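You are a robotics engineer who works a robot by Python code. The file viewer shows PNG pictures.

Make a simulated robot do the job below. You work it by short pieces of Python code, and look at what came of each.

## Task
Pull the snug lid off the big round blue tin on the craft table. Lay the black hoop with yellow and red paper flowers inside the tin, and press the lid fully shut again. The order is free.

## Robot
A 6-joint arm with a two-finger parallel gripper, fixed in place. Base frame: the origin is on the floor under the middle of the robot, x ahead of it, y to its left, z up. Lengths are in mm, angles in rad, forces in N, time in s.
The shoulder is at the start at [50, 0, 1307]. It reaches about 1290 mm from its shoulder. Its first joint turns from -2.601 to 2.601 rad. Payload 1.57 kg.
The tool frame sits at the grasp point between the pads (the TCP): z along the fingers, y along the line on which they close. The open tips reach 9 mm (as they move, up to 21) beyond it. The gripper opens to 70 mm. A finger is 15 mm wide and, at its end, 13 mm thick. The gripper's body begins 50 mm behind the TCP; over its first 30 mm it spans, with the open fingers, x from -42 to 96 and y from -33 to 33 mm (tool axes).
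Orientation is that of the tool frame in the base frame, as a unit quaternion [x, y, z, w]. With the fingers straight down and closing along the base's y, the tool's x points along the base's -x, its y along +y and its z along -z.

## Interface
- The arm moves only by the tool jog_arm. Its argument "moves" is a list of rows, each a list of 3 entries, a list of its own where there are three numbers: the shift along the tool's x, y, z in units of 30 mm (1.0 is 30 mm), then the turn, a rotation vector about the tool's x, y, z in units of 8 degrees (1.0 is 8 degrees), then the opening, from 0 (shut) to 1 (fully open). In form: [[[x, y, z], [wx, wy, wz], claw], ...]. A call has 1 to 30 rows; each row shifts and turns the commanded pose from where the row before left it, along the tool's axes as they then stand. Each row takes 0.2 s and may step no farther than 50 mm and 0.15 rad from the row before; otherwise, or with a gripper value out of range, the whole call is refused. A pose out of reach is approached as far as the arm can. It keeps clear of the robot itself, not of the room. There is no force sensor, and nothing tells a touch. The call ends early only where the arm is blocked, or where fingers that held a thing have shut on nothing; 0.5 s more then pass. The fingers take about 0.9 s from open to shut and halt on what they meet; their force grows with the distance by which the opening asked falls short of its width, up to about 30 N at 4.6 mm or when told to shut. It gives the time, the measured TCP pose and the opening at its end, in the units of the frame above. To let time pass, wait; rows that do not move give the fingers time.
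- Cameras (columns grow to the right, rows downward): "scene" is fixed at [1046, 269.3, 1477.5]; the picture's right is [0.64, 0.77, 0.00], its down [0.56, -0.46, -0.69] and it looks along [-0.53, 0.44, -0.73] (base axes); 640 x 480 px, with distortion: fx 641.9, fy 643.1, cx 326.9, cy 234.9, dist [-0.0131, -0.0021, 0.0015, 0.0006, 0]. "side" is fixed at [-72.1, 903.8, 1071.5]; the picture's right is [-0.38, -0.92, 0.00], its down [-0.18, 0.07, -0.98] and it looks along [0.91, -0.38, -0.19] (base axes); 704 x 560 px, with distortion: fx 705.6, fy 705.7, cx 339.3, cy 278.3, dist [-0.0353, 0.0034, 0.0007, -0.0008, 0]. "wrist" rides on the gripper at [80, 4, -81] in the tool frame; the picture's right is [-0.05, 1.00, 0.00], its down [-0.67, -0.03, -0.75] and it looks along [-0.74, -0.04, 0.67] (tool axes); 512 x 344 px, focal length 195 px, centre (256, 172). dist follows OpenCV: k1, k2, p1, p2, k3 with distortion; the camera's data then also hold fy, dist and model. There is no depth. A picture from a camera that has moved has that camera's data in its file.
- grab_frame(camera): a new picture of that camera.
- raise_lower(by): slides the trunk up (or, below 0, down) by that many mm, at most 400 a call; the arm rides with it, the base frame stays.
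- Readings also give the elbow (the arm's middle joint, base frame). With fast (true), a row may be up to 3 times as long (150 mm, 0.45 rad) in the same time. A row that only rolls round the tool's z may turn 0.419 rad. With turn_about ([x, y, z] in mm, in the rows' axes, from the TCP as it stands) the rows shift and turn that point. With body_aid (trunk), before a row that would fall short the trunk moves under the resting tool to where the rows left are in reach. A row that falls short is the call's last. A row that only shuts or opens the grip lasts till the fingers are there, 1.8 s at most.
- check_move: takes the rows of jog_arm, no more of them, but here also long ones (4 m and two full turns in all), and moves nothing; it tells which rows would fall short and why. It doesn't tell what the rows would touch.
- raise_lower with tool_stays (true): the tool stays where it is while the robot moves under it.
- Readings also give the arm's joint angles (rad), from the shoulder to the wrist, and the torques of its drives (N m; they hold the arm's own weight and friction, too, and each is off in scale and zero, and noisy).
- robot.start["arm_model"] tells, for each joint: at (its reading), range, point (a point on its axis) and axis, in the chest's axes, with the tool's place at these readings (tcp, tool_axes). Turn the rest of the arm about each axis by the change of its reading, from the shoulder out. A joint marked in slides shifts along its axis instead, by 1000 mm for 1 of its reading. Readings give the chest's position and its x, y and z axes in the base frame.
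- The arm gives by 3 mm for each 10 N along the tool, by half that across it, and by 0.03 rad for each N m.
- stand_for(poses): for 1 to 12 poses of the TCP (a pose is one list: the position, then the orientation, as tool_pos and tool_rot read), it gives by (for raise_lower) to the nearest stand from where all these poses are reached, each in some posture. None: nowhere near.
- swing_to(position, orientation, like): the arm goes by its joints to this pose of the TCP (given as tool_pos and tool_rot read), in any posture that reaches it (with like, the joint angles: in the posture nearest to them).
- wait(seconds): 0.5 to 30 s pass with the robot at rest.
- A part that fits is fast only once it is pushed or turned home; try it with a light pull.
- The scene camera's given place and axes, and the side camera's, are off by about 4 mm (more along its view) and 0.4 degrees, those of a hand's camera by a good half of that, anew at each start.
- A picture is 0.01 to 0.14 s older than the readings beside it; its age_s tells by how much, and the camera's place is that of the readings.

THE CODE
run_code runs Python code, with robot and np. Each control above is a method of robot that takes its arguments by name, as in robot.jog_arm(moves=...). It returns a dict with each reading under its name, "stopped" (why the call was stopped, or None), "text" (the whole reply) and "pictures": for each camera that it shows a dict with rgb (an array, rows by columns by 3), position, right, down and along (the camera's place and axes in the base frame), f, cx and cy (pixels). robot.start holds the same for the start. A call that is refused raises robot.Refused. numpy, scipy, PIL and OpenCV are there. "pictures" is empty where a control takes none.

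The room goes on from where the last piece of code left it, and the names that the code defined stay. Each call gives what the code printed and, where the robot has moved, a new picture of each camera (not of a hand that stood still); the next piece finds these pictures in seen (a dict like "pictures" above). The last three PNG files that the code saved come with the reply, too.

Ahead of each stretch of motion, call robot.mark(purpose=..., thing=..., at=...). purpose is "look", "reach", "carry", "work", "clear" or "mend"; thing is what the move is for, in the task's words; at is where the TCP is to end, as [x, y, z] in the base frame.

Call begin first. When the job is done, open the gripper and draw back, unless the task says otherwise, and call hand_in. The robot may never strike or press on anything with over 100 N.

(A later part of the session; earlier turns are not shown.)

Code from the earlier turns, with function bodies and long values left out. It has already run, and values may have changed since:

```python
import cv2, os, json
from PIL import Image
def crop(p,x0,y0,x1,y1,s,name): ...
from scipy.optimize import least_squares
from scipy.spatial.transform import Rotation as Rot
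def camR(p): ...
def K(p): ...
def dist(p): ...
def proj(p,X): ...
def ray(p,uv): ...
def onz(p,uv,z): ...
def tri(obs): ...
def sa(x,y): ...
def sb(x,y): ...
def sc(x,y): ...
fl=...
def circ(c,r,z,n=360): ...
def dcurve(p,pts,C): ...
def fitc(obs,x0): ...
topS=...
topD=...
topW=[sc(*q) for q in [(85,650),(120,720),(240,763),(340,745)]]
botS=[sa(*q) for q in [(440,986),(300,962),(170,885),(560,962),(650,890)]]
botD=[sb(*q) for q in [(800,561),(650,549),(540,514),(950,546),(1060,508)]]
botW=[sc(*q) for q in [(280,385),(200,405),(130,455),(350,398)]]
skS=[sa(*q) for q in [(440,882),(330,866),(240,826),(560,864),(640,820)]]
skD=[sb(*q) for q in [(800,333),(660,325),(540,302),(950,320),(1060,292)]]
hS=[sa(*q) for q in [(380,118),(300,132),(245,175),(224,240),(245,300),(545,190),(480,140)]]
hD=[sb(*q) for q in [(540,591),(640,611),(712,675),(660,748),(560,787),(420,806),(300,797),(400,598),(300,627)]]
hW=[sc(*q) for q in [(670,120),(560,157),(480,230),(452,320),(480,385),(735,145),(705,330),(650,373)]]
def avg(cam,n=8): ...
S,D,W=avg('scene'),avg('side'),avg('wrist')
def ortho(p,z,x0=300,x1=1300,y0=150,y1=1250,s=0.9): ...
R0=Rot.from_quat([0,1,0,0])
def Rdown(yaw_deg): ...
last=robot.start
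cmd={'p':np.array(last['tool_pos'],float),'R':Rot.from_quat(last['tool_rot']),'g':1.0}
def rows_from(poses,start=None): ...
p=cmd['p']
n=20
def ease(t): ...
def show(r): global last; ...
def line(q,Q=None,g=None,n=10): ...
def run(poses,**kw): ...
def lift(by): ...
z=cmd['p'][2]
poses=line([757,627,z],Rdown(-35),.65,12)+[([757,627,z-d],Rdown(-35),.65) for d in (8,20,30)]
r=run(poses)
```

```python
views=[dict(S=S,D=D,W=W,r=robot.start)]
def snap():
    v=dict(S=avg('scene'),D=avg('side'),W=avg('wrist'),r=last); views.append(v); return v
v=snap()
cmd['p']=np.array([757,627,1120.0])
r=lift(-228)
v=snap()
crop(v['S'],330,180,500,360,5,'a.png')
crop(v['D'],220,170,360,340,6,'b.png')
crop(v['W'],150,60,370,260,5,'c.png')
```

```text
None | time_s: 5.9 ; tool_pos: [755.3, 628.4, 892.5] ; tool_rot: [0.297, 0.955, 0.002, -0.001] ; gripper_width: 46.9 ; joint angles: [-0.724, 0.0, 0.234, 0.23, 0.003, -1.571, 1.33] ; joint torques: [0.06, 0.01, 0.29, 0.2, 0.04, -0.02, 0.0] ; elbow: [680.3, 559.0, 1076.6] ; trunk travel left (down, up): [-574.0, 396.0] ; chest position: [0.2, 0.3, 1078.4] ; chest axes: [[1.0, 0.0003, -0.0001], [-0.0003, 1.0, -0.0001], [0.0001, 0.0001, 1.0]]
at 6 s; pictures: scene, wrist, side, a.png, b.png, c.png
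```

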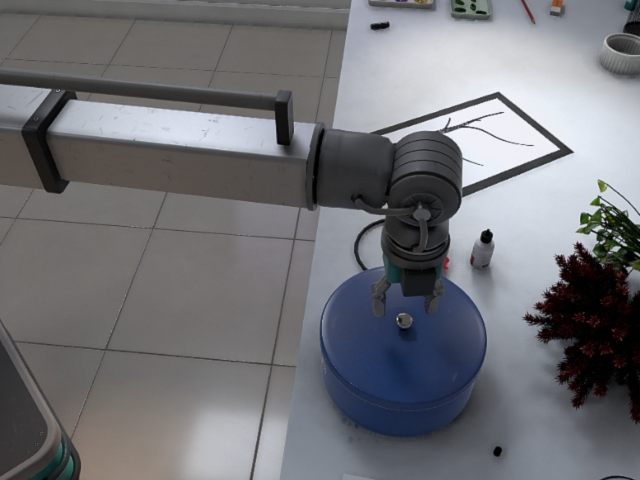

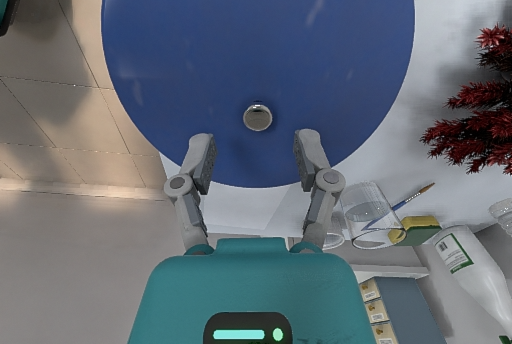

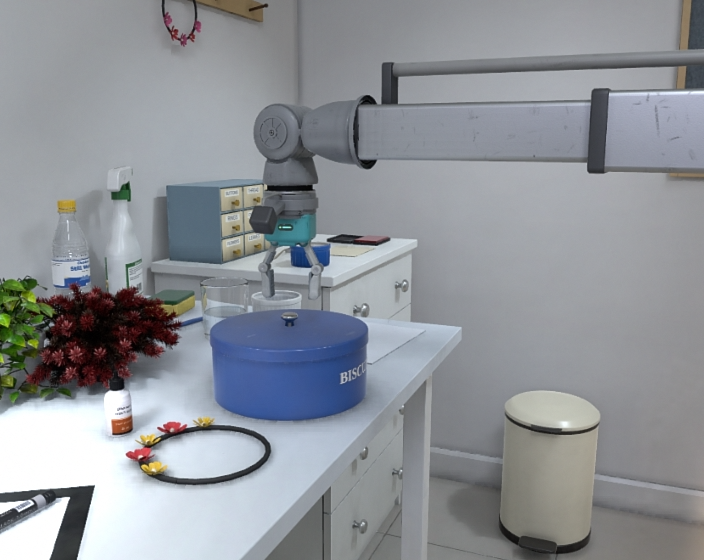

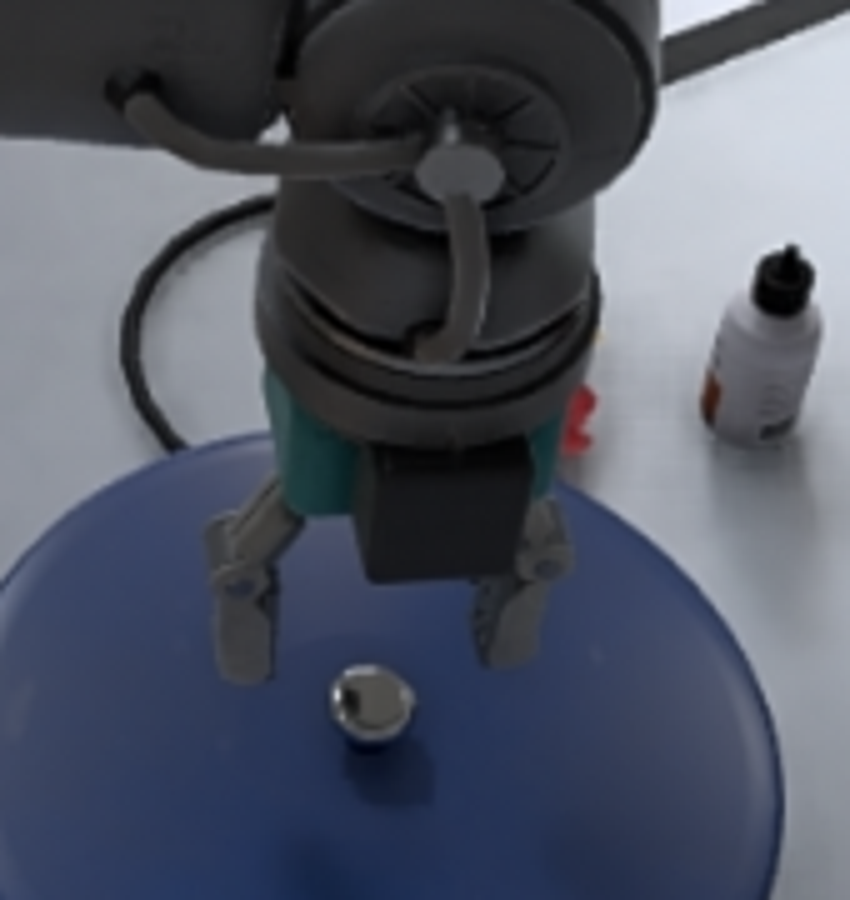

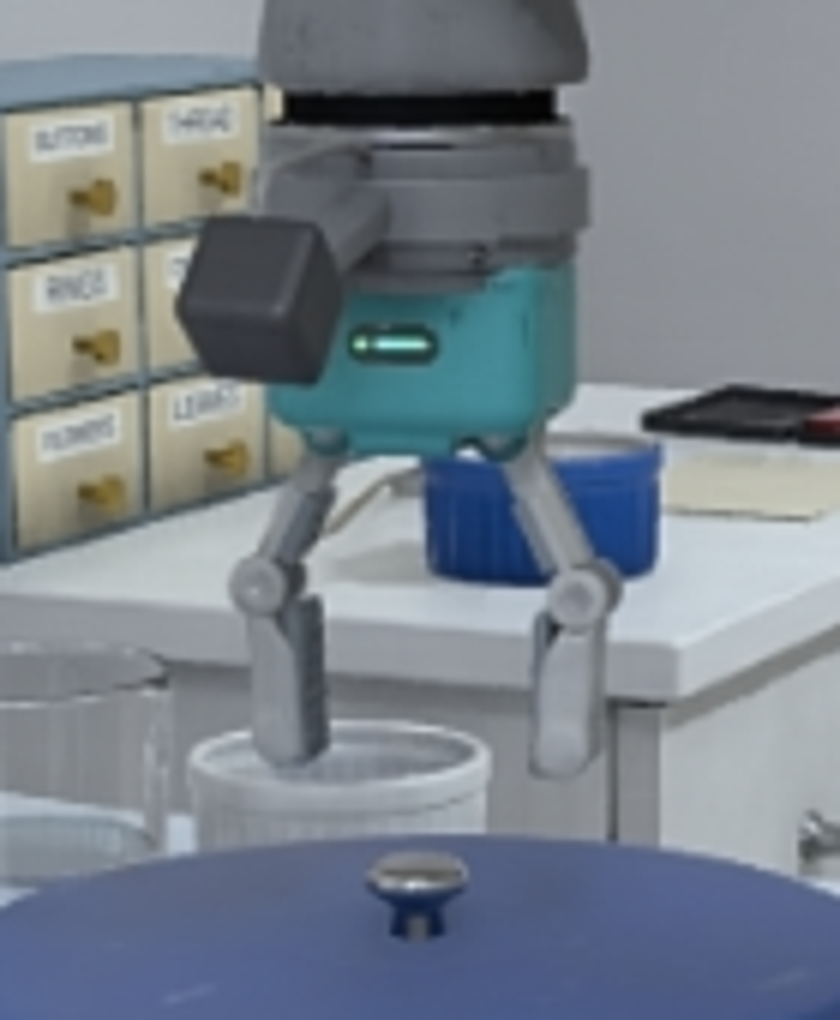

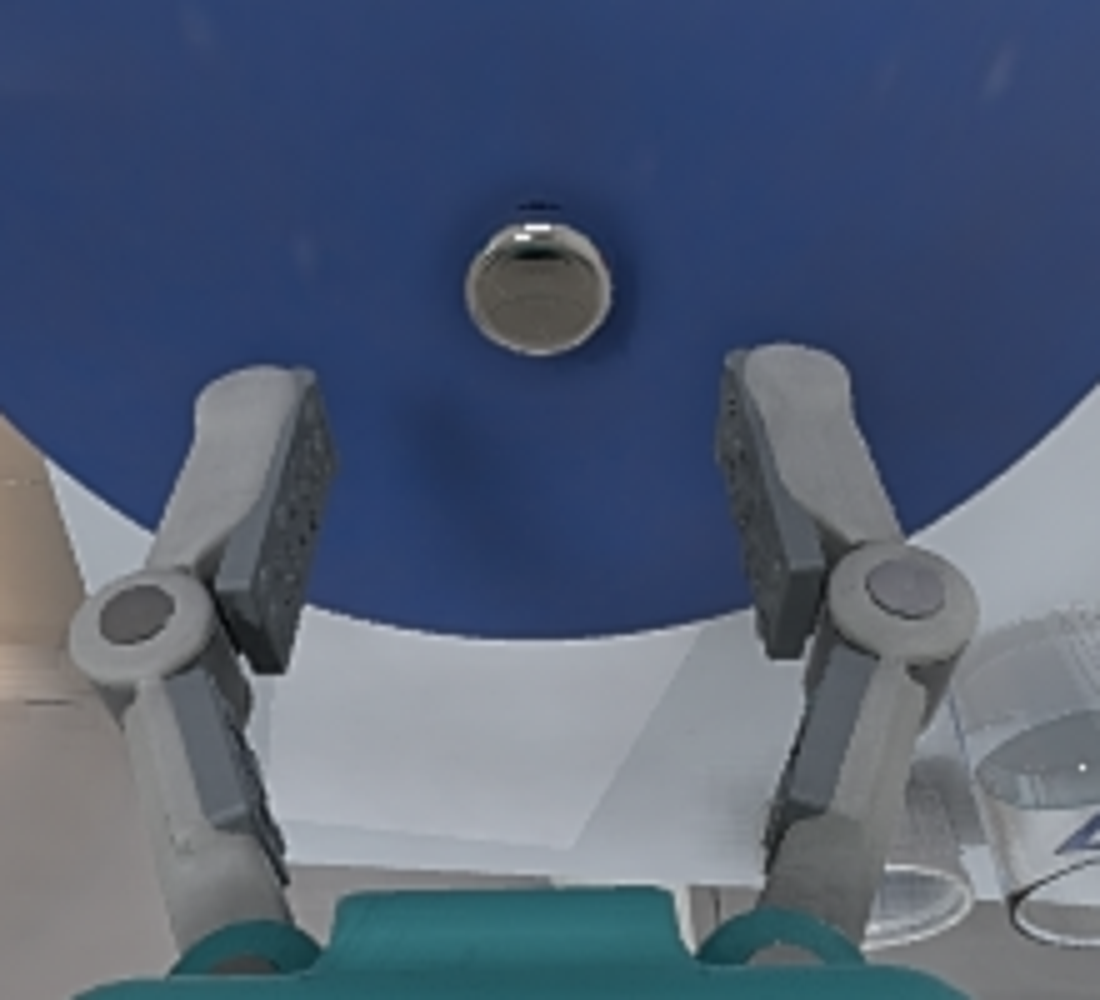

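```python
crop(views[0]['W'],120,120,400,250,5,'a.png')
a=Image.fromarray(views[1]['S']['rgb']).crop((370,90,500,180)).resize((780,540),Image.BICUBIC)
b=Image.fromarray(views[1]['D']['rgb']).crop((240,30,340,120)).resize((600,540),Image.BICUBIC)
im=Image.new('RGB',(1380,540));im.paste(a,(0,0));im.paste(b,(780,0));im.save('b.png')
crop(views[1]['W'],170,0,390,190,5,'c.png')
```

```text
at 6 s; pictures: a.png, b.png, c.png
```

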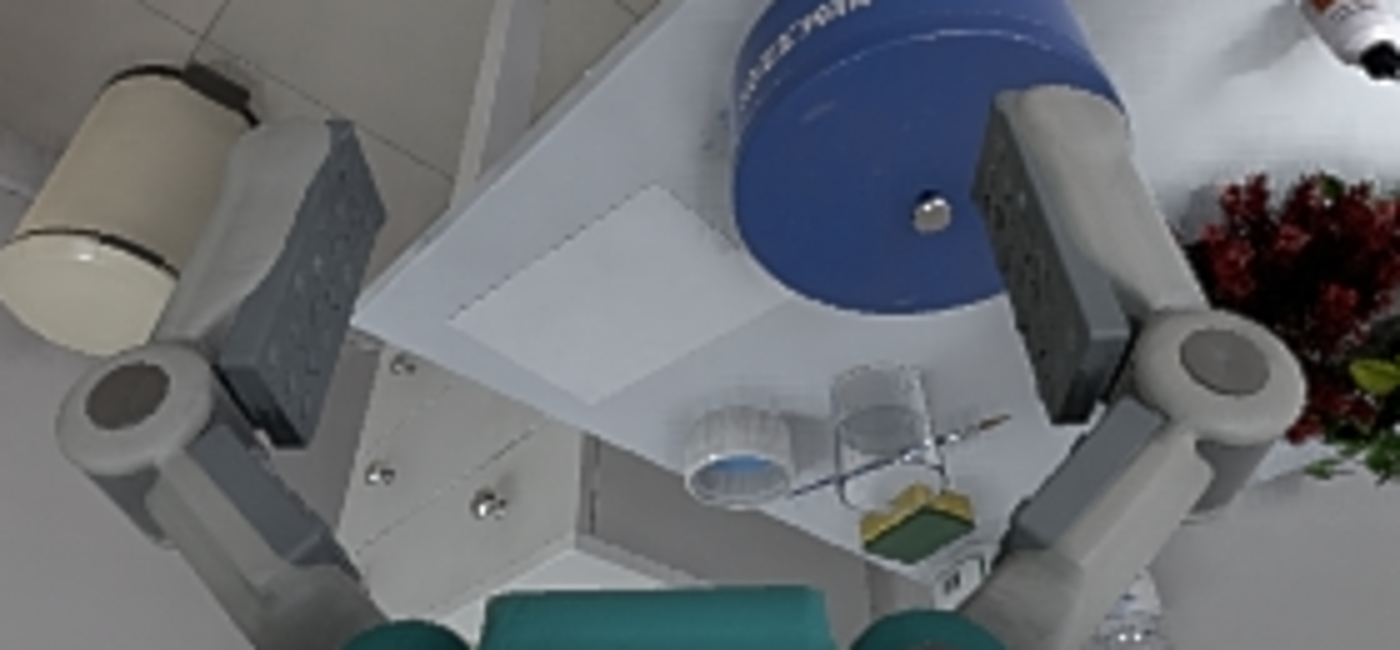

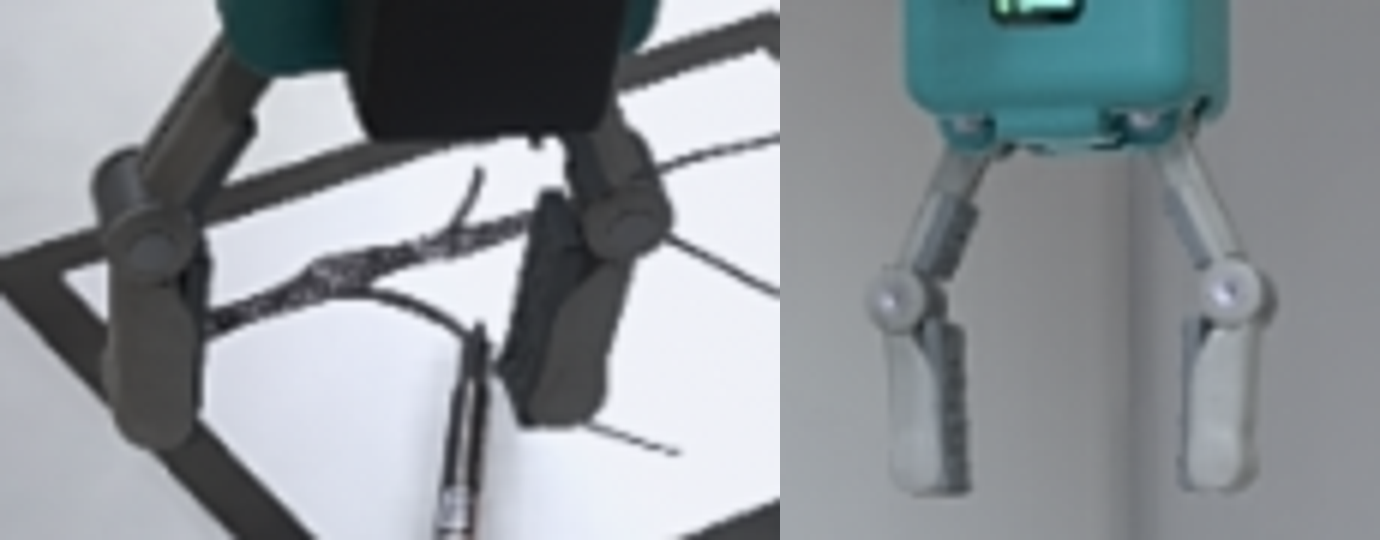

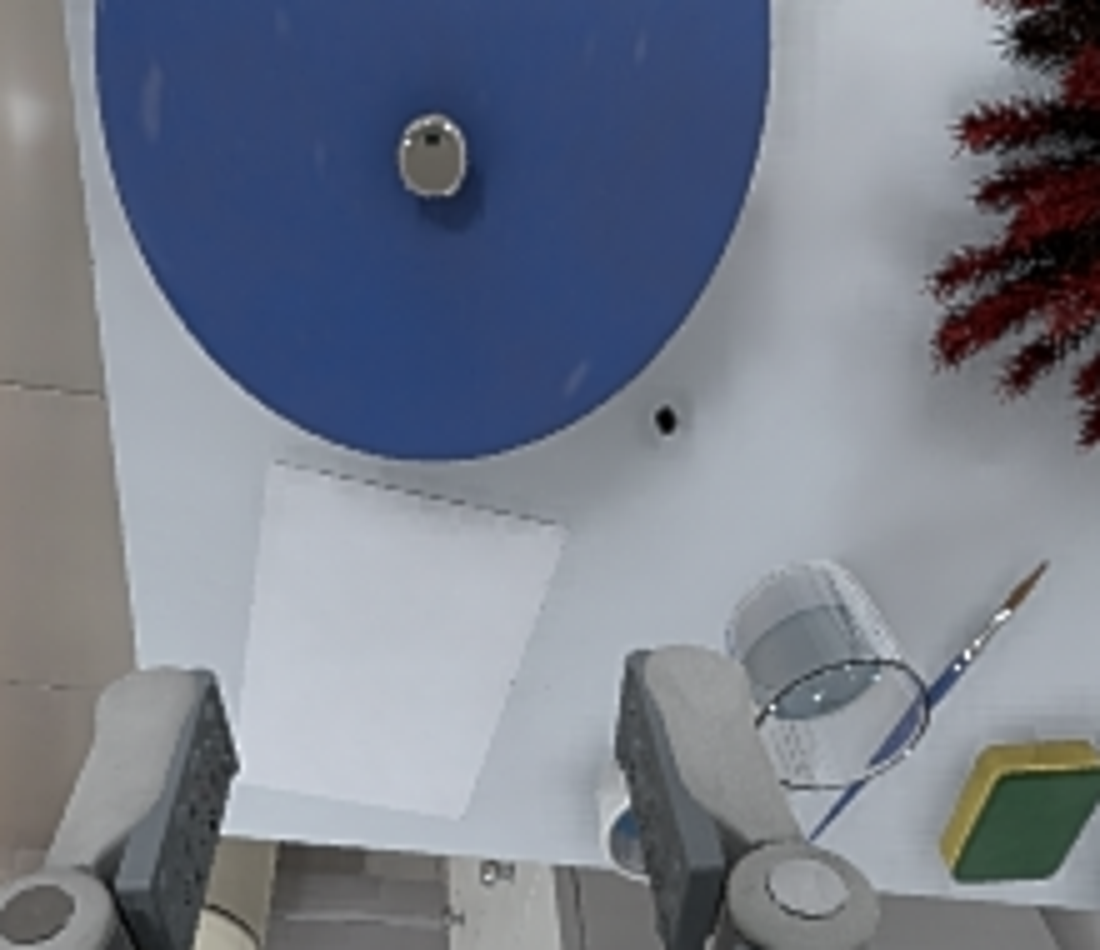

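```python
def C(x0,y0,s): return lambda x,y:(x0+x/s-.5,y0+y/s-.5)
def toolpose(v): return np.array(v['r']['tool_pos'],float),Rot.from_quat(v['r']['tool_rot'])
# wrist camera in tool frame
for v in views:
    p,R=toolpose(v); print(R.inv().apply(v['W']['position']-p), R.inv().apply(camR(v['W'])).ravel())
wc_p=np.mean([toolpose(v)[1].inv().apply(v['W']['position']-toolpose(v)[0]) for v in views],0)
wc_R=Rot.from_matrix([toolpose(v)[1].inv().apply(camR(v['W'])).T for v in views]).mean()
def toolpose(v):
    R=Rot.from_matrix(camR(v['W']).T)*wc_R.inv(); return v['W']['position']-R.apply(wc_p),R
obs=[] # (view, cam, name, uv, sigma)
def O(vi,cam,c,d,s=.4):
    for k,q in d.items(): obs.append((vi,cam,k,np.array(c(*q)),s))
O(0,'D',C(440,0,8),{('k',0,1,1):(229,362),('k',0,1,-1):(923,409)})
O(0,'D',C(440,0,8),{('t',0,-1,-1):(745,753),('t',0,1,1):(296,722)},.8)
O(0,'S',C(90,0,8),{('k',0,-1,-1):(203,365),('k',0,-1,1):(853,123)})
O(0,'S',C(90,0,8),{('t',0,-1,1):(832,401),('t',0,1,1):(763,349),('t',0,-1,-1):(341,592)},.8)
O(0,'W',C(120,120,5),{('k',0,1,-1):(127,396),('k',0,1,1):(1225,362),'knob':(932,214),'p1':(657,184),'p2':(449,323),'p3':(592,405)})
O(0,'W',C(120,120,5),{('t',0,1,-1):(350,121),('t',0,-1,-1):(386,213),('t',0,1,1):(997,94),('t',0,-1,1):(972,189)},.8)
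O(1,'S',C(370,90,6),{('k',1,-1,-1):(153,253),('k',1,-1,1):(630,230)})
O(1,'D',C(240-130,30,6),{('k',1,1,1):(890,301),('k',1,1,-1):(1229,292)})
O(1,'W',C(170,0,5),{'knob':(433,156),'blk':(666,420),'p1':(273,461),'p4':(567,525),'p3':(460,818)})
O(2,'D',C(220,170,6),{('k',1,1,1):(255,588),('k',1,1,-1):(577,599),'knob':(417,876)})
O(2,'S',C(330,180,5),{('k',1,-1,-1):(239,585),('k',1,-1,1):(546,565),'knob':(372,704)})
O(2,'W',C(150,60,5),{('k',1,1,-1):(137,614),('k',1,1,1):(905,588),'knob':(538,288),'p3':(572,848)})
O(2,'W',C(150,60,5),{('t',1,1,-1):(316,371),('t',1,-1,-1):(339,461),('t',1,1,1):(727,353),('t',1,-1,1):(715,443)},.8)
for i,(a,b,c) in enumerate(fl):
    O(0,'S',sa,{'f%d'%i:a});O(0,'D',sb,{'f%d'%i:b});O(0,'W',sc,{'f%d'%i:c})
O(0,'D',sb,{'f4':(455,577),'pic':(20,821),'p2':(1124,336)} if False else {'f4':(455,577),'pic':(20,821),'p1':(1124,336)},.6);O(0,'W',sc,{'f4':(533,409),'pic':(886,198)},.6);O(0,'S',sa,{'pic':(548,71)},.6)
O(0,'S',C(0,0,1),{'blk':(497.5,451.8)},.6)
def BA():
    names=sorted({o[2] for o in obs if isinstance(o[2],str)})
    names=[n for n in names if sum(o[2]==n for o in obs)>1]
    X0=[tri([(views[o[0]][o[1]],o[3]) for o in obs if o[2]==n])[0] for n in names]
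    ng=max(o[2][1] for o in obs if not isinstance(o[2],str))+1; nv=len(views)
    x0=np.r_[np.zeros(18+6*nv),10,np.tile([40,-25,30,12],ng),np.ravel(X0)]
    def unpack(x):
        cams={};tp=[]
        for i,v in enumerate(views):
            p,R=toolpose(v);e=x[18+6*i:24+6*i];p=p+e[:3];R=Rot.from_rotvec(e[3:])*R;tp.append((p,R))
            for j,c in enumerate('SDW'):
                e=x[6*j:6*j+6];q=dict(v[c])
                if c=='W': pos=p+R.apply(wc_p+e[:3]);M=(R*wc_R*Rot.from_rotvec(e[3:])).as_matrix()
                else: M0=camR(q).T;pos=q['position']+M0@e[:3];M=M0@Rot.from_rotvec(e[3:]).as_matrix()
                q.update(position=pos,right=M[:,0],down=M[:,1],along=M[:,2]);cams[i,c]=q
        k=18+6*nv
        return cams,tp,x[k],x[k+1:k+1+4*ng].reshape(-1,4),dict(zip(names,x[k+1+4*ng:].reshape(-1,3)))
    def f(x):
        cams,tp,xk,G,pts=unpack(x);res=[]
        for vi,c,n,uv,s in obs:
            if isinstance(n,str):
                if n not in pts: continue
                X=pts[n]
            else:
                g=G[n[1]];L=[n[2]*xk,n[3]*g[0],g[1]] if n[0]=='k' else [n[2]*7.2,n[3]*g[2],g[3]]
                X=tp[vi][0]+tp[vi][1].apply(L)
            res+=list((proj(cams[vi,c],X)[0]-uv)/s)
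        sig=np.r_[[3,3,5,.005,.005,.005]*2,[2,2,2,.005,.005,.005],[.8,.8,.8,.002,.002,.002]*nv]
        return np.r_[res,x[:len(sig)]/sig,(G[0,3]-9)/.4]
    r=least_squares(f,x0,x_scale='jac');cov=np.linalg.inv(r.jac.T@r.jac)
    print('cost',r.cost,len(r.fun),'max',np.abs(r.fun).max());print(r.x[:18+6*nv].reshape(-1,6))
    out=unpack(r.x);print(out[2],out[3]);sd=np.sqrt(np.diag(cov))[-3*len(names):].reshape(-1,3)
    for (n,X),s in zip(out[4].items(),sd):print(n,X,s)
    print([t[0] for t in out[1]])
    return r.x,out
xb,(cams,tp,xk,G,pts)=BA()
print('knob in tool',tp[2][1].inv().apply(pts['knob']-tp[2][0]))
```

```text
[ 81.14    4.76  -80.253] [-0.054  0.999  0.001 -0.665 -0.035 -0.746 -0.745 -0.041  0.666]
[ 80.498   4.922 -82.492] [-0.057  0.998  0.001 -0.668 -0.038 -0.743 -0.742 -0.043  0.669]
[ 77.185   4.959 -81.146] [-0.056  0.998  0.002 -0.666 -0.036 -0.745 -0.744 -0.044  0.667]
cost 19.748202662282388 155 max 2.7792406742586384
[[-0.454 -2.302  4.357 -0.003  0.004 -0.003]
 [ 0.226  3.094  1.709 -0.002 -0.001  0.002]
 [-3.735  0.307  5.558 -0.001  0.003  0.   ]
 [-0.389 -0.126  0.651  0.001  0.001 -0.   ]
 [ 1.262 -0.126 -0.195 -0.001 -0.001  0.001]
 [-0.696  0.168 -0.262 -0.    -0.    -0.001]]
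8.429333458784916 [[ 46.114 -28.395  35.676   8.728]
 [ 34.487 -19.876  23.902  17.305]]
blk [916.985 639.739 751.426] [1.142 1.121 1.916]
f0 [581.286 828.265 755.879] [1.046 1.038 1.159]
f1 [615.52  836.503 755.936] [1.054 1.042 1.161]
f2 [651.461 824.444 755.804] [1.046 1.018 1.156]
f3 [673.883 795.505 755.536] [1.024 0.975 1.144]
f4 [676.801 759.752 755.654] [1.926 1.063 1.475]
knob [757.113 629.482 849.881] [0.709 0.658 0.928]
p1 [823.006 484.219 748.468] [1.487 1.108 1.579]
p3 [1066.903  413.475  750.904] [3.247 2.166 2.848]
pic [585.209 882.955 749.268] [1.219 1.185 1.281]
[array([ 474.307,  515.333, 1120.117]), array([ 757.284,  626.872, 1120.035]), array([756.609, 627.124, 892.134])]
knob in tool [ 0.826  2.131 42.26 ]
at 6 s; pictures: none, as the robot has not moved
```

```python
r=robot.grab_frame(camera='wrist');print(r['text']);print(r['pictures']['wrist']['position'],[v['W']['position'] for v in views], robot.start['pictures']['wrist']['position'])
Sc,Dc,Wc=cams[0,'S'],cams[0,'D'],cams[0,'W']
print('top',fitc([(Sc,topS),(Dc,topD),(Wc,topW)],[757,627,100,840]))
print('bot',fitc([(Sc,botS),(Dc,botD),(Wc,botW)],[757,627,100,750]))
print('skirt',fitc([(Sc,skS),(Dc,skD)],[757,627,100,820]))
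print('hoop',fitc([(Sc,hS),(Dc,hD),(Wc,hW)],[610,770,70,753]))
c=C(270,300,24)
for q in [(470,610),(470,335),(470,390)]:
    d=ray(Dc,c(*q));t=(757.1-Dc['position'][0])/d[0];print(Dc['position']+t*d)
def overlay(p,curves,box,s,name,cols=((255,0,0),(0,255,0),(255,255,0),(255,0,255),(0,255,255))):
    x0,y0,x1,y1=box
    im=np.array(Image.fromarray(p['rgb']).crop(box).resize(((x1-x0)*s,(y1-y0)*s),Image.BICUBIC))
    for i,Cv in enumerate(curves):
        for u,v in proj(p,Cv):
            if abs(u)<3000 and abs(v)<3000: cv2.circle(im,(int(round((u+.5-x0)*s-.5)),int(round((v+.5-y0)*s-.5))),1,cols[i%len(cols)],-1)
    Image.fromarray(im).save(name)
cc=[757.1,629.5]
cv=[circ(cc,101,836,90),circ(cc,101.5,821,90),circ(cc,100,750,90)]
overlay(cams[2,'D'],cv,(195,290,385,430),6,'a.png');overlay(cams[2,'W'],cv[:1],(80,0,440,220),3,'b.png')
```

```text
taken
[694.6 675.9 973.9] [array([ 394.8,  520. , 1200.5]), array([ 693.5,  675.9, 1201.9]), array([694.6, 675.9, 973.9])] [ 394.8  520.  1200.5]
top (array([756.669, 629.968,  98.738, 834.43 ]), array([ 0.2,  0.9, -0.1,  0.3,  0.3, -1.1, -0. ,  0.9, -0.8, -0.9,  0.4,
        0.2,  0.7,  1. ,  0.2, -0.6,  0.3, -0.9, -0.3,  0.3, -0.6,  0.4,
        0.8,  0.4, -0.2,  0. , -0.4]))
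bot (array([758.694, 630.971,  97.527, 748.981]), array([-0.7, -1.4,  0.2,  1. ,  0.7, -0. , -0.7, -1. ,  0.8,  1.6,  0.3,
       -0.1, -0.7, -0.3]))
skirt (array([757.579, 630.083,  99.872, 819.195]), array([-0. , -0.2, -0.5,  0.5, -0. , -0.1, -0.7, -0.1,  0.2,  0.8]))
hoop (array([613.37 , 771.182,  64.927, 751.061]), array([-0. ,  0.6,  0.3,  0.2,  0.4,  0. , -0.2, -0.1, -0.4, -0.4, -0.1,
       -0.5, -0.3,  0.7,  0.3,  0.1,  0. , -0.1,  0.6,  0.1, -0. , -0.7,
        0.1, -0.1]))
[757.1   629.938 837.524]
[757.1   629.691 852.505]
[757.1   629.74  849.517]
at 6 s; pictures: a.png, b.png
```

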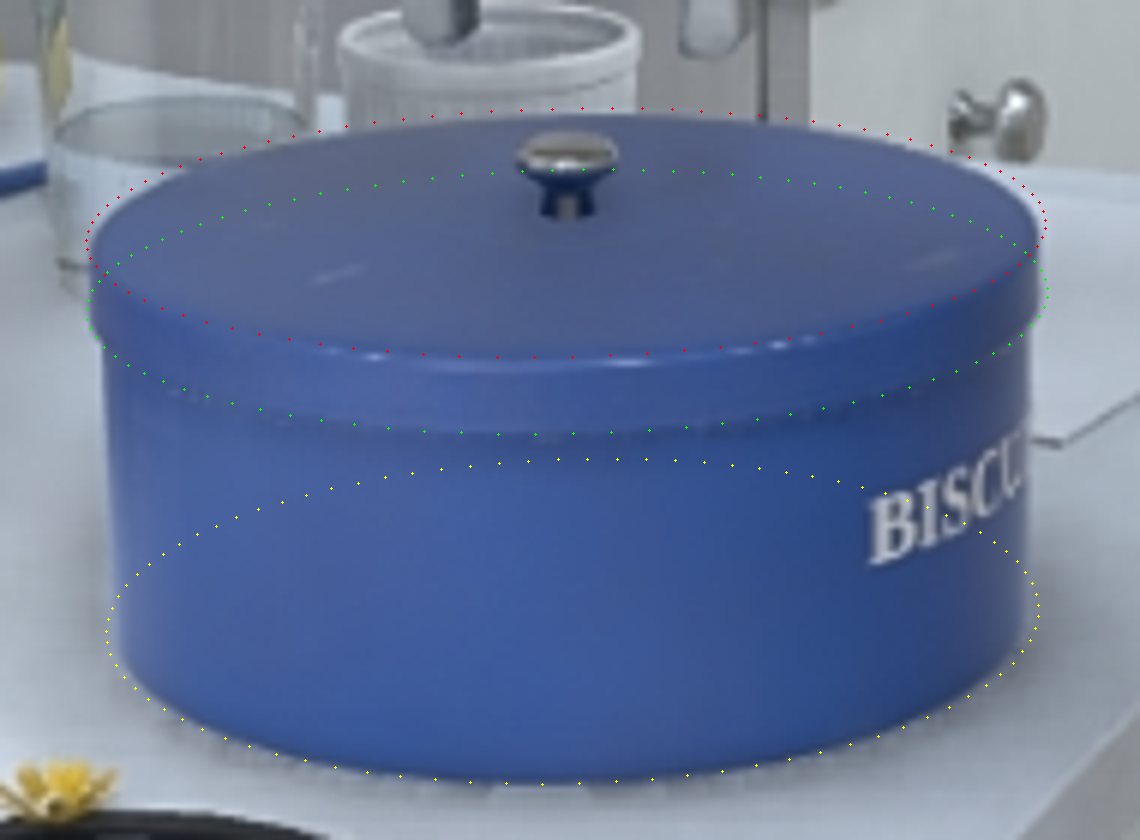

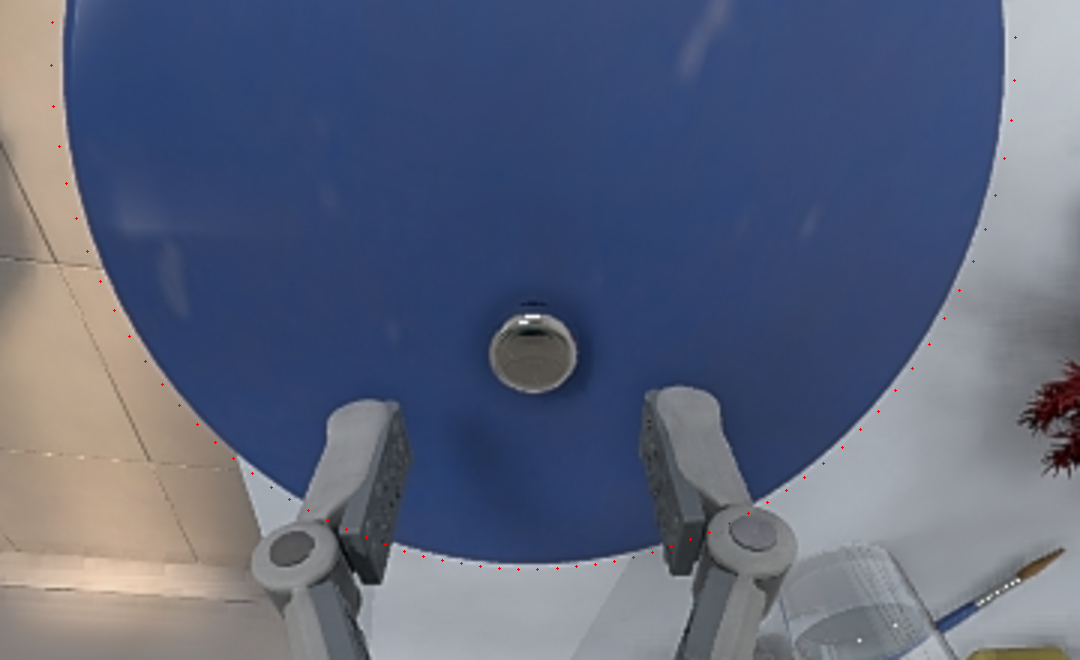

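```python
robot.mark(purpose='reach',thing='lid of the blue tin',at=[757,629.5,860.5])
cmd['p']=np.array([756.7,627.2,892.1])
lift(-31.5)
KN=np.array([757.2,629.6]);z=cmd['p'][2]
r=run([([*KN,z],cmd['R'],.5),([*KN,z],cmd['R'],0)])
v=snap()
crop(v['D'],220,220,360,370,6,'b.png')
crop(v['W'],170,80,340,250,5,'c.png')
```

```text
None | time_s: 6.9 ; tool_pos: [755.4, 626.8, 860.5] ; tool_rot: [0.297, 0.955, 0.0, 0.0] ; gripper_width: 46.9 ; joint angles: [-0.726, 0.0, 0.234, 0.23, 0.002, -1.571, 1.332] ; joint torques: [-0.05, 0.01, 0.18, 0.1, 0.02, -0.01, 0.0] ; elbow: [683.3, 560.6, 1045.3] ; trunk travel left (down, up): [-542.0, 428.0] ; chest position: [0.4, 0.5, 1047.3] ; chest axes: [[1.0, 0.0003, -0.0001], [-0.0003, 1.0, 0.0], [0.0001, 0.0, 1.0]]
None | time_s: 7.9 ; tool_pos: [756.4, 630.1, 859.6] ; tool_rot: [0.302, 0.953, 0.0, -0.001] ; gripper_width: 20.7 ; joint angles: [-0.728, 0.0, 0.236, 0.23, 0.002, -1.571, 1.34] ; joint torques: [0.47, 0.02, -0.28, -0.38, -0.08, -0.05, -0.03] ; elbow: [681.6, 560.9, 1048.2] ; joints allow a turn about the tool's z of: [1.571, -4.189] ; trunk travel left (down, up): [-542.0, 428.0] ; chest position: [0.3, 0.5, 1047.3] ; chest axes: [[1.0, 0.0003, 0.0], [-0.0003, 1.0, 0.0], [0.0, 0.0, 1.0]]
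at 8 s; pictures: scene, wrist, side, b.png, c.png
```

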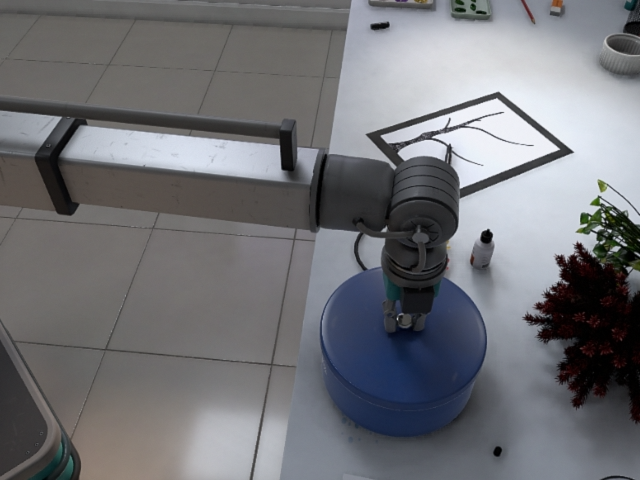

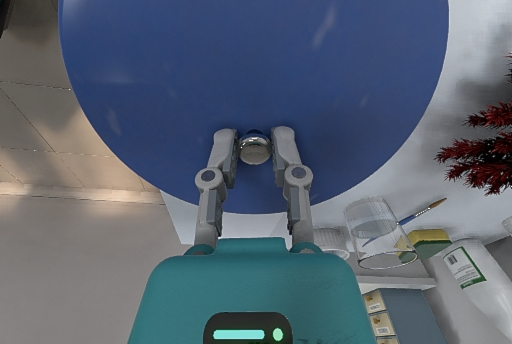

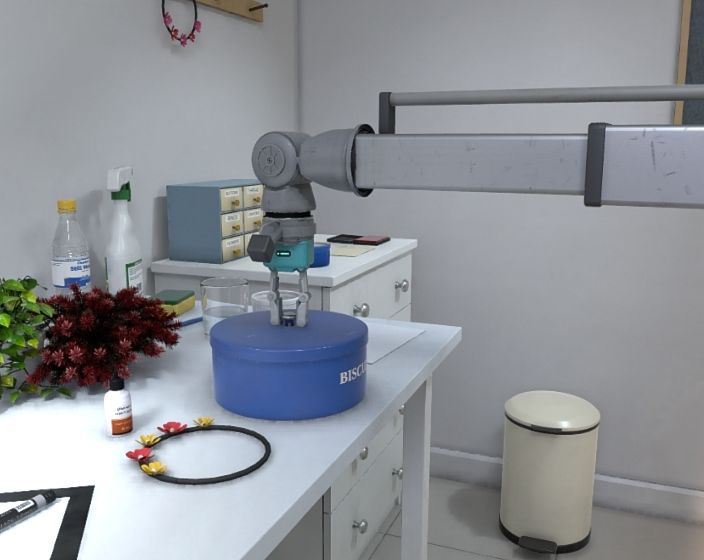

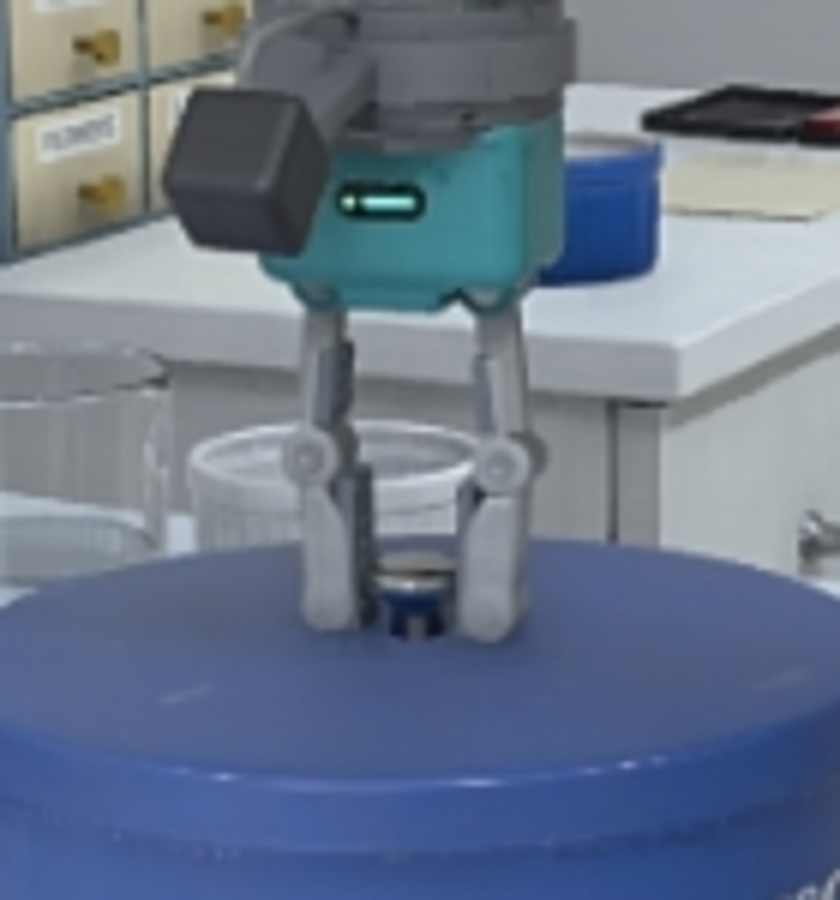

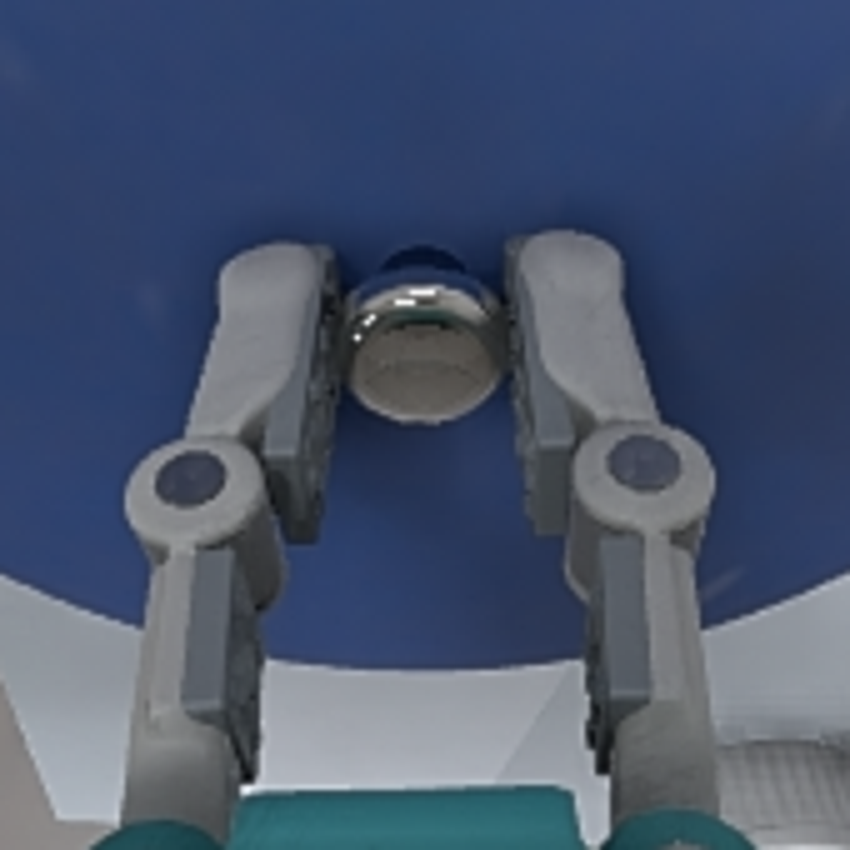

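```python
robot.mark(purpose='work',thing='lid of the blue tin',at=[757,629.5,890.5])
lift(30)
v=snap()
crop(v['D'],190,250,390,430,5,'b.png')
crop(v['S'],300,220,520,450,4,'a.png')
```

```text
None | time_s: 8.9 ; tool_pos: [757.0, 629.5, 891.2] ; tool_rot: [0.301, 0.954, 0.0, -0.001] ; gripper_width: 20.7 ; joint angles: [-0.728, 0.0, 0.236, 0.23, 0.002, -1.571, 1.339] ; joint torques: [0.21, 0.01, 0.23, 0.19, 0.01, -0.02, 0.0] ; elbow: [683.0, 560.5, 1076.4] ; trunk travel left (down, up): [-572.0, 398.0] ; chest position: [-0.2, 0.2, 1076.2] ; chest axes: [[1.0, 0.0002, -0.0002], [-0.0002, 1.0, -0.0002], [0.0002, 0.0002, 1.0]]
at 9 s; pictures: scene, wrist, side, b.png, a.png
```

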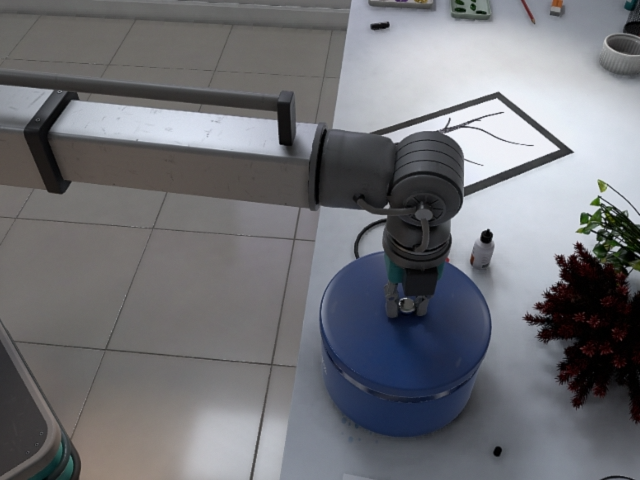

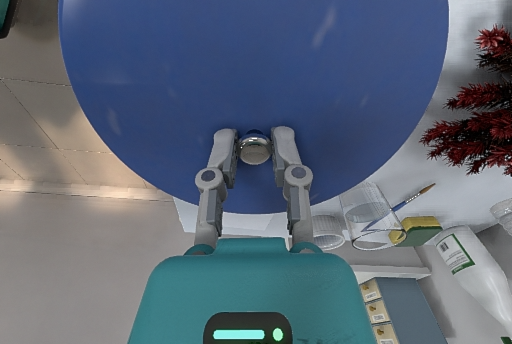

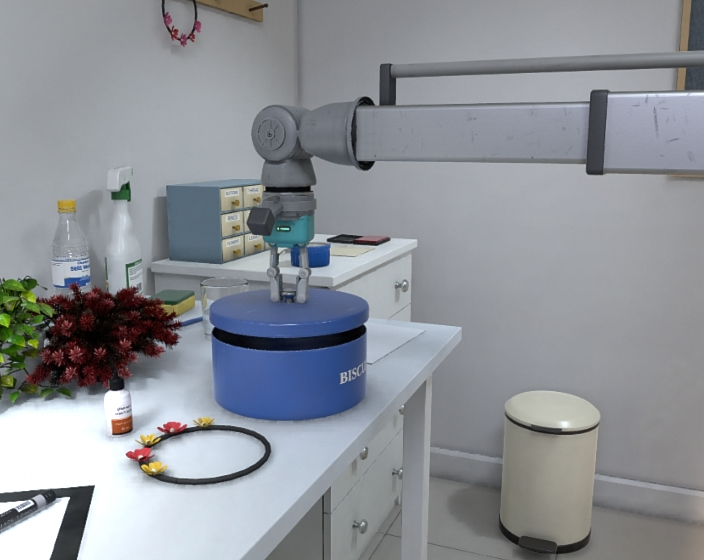

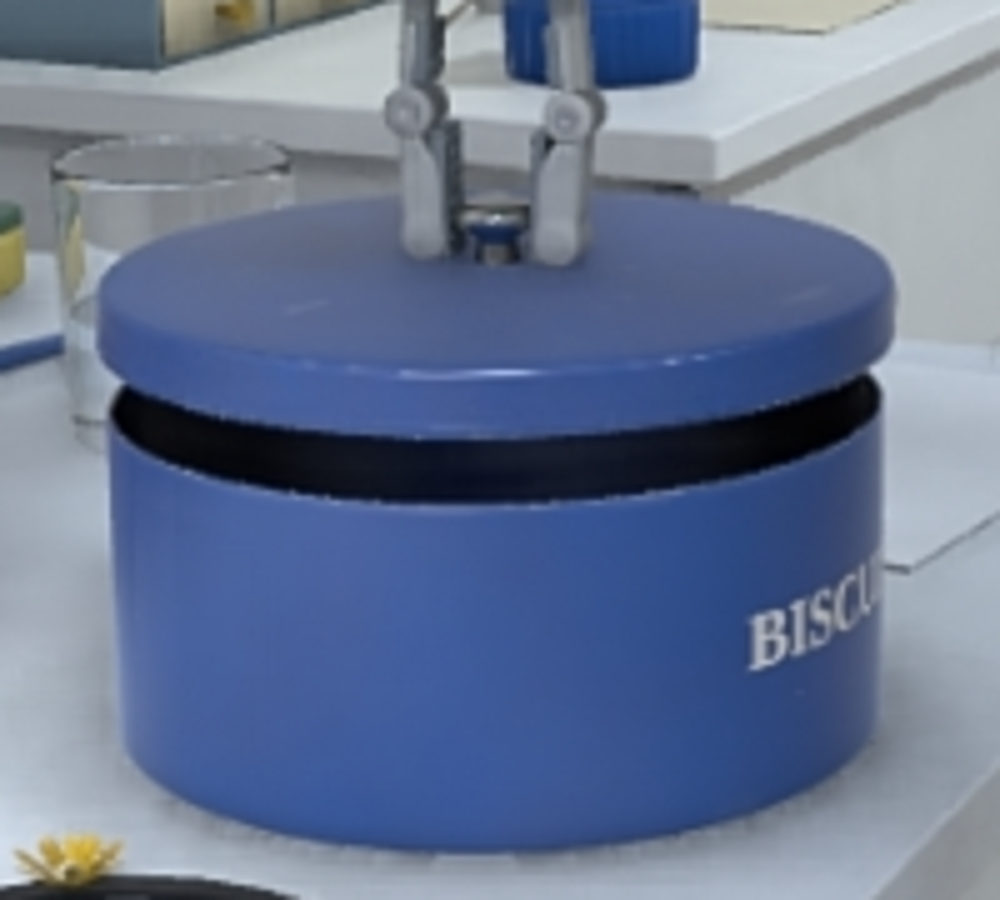

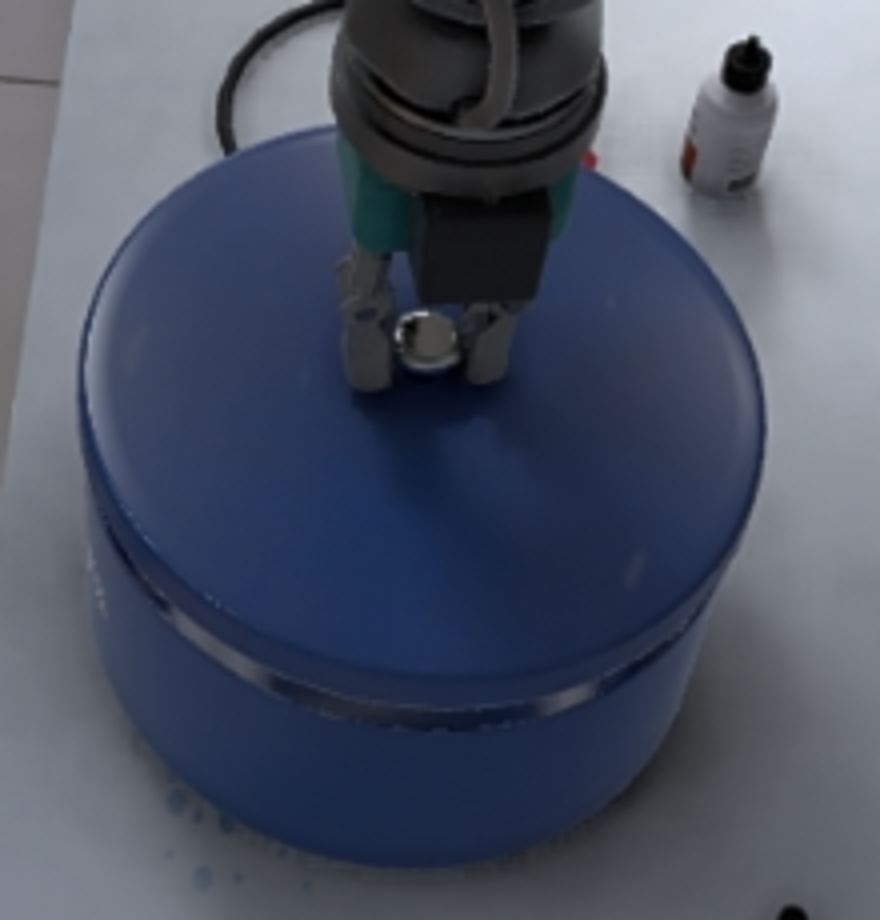

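```python
LP=np.array([936.,457.])
robot.mark(purpose='carry',thing='lid of the blue tin',at=[*LP,790])
poses=line([*LP,cmd['p'][2]],None,0,12)
print(robot.check_move(moves=rows_from(poses))['text'])
r=run(poses)
if r['stopped'] is None and 'out of reach' not in r['text']:
    lift(-100.5)
v=snap()
crop(v['D'],190,230,480,430,4,'b.png')
crop(v['S'],300,220,520,450,4,'a.png')
```

```text
every row is in reach
None | time_s: 11.7 ; tool_pos: [935.6, 455.7, 890.8] ; tool_rot: [0.301, 0.954, 0.0, -0.002] ; gripper_width: 20.7 ; joint angles: [-0.475, 0.0, 0.26, 0.257, 0.002, -1.571, 1.087] ; joint torques: [-0.72, 0.03, 0.15, 0.14, -0.07, 0.0, 0.03] ; elbow: [846.3, 411.0, 1074.9] ; joints allow a turn about the tool's z of: [1.92, -4.014] ; trunk travel left (down, up): [-572.0, 398.0] ; chest position: [-0.1, 0.1, 1075.9] ; chest axes: [[1.0, 0.0002, -0.0003], [-0.0002, 1.0, -0.0001], [0.0003, 0.0001, 1.0]]
None | time_s: 13.3 ; tool_pos: [935.1, 456.2, 791.2] ; tool_rot: [0.301, 0.954, 0.0, -0.001] ; gripper_width: 20.7 ; joint angles: [-0.476, 0.0, 0.26, 0.257, 0.002, -1.571, 1.087] ; joint torques: [-0.01, -0.01, -0.6, -0.59, 0.01, -0.13, 0.0] ; elbow: [844.6, 409.9, 975.6] ; trunk travel left (down, up): [-472.0, 498.0] ; chest position: [0.8, 0.5, 976.2] ; chest axes: [[1.0, 0.0002, 0.0002], [-0.0002, 1.0, 0.0001], [-0.0002, -0.0001, 1.0]]
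at 13 s; pictures: scene, wrist, side, b.png, a.png
```

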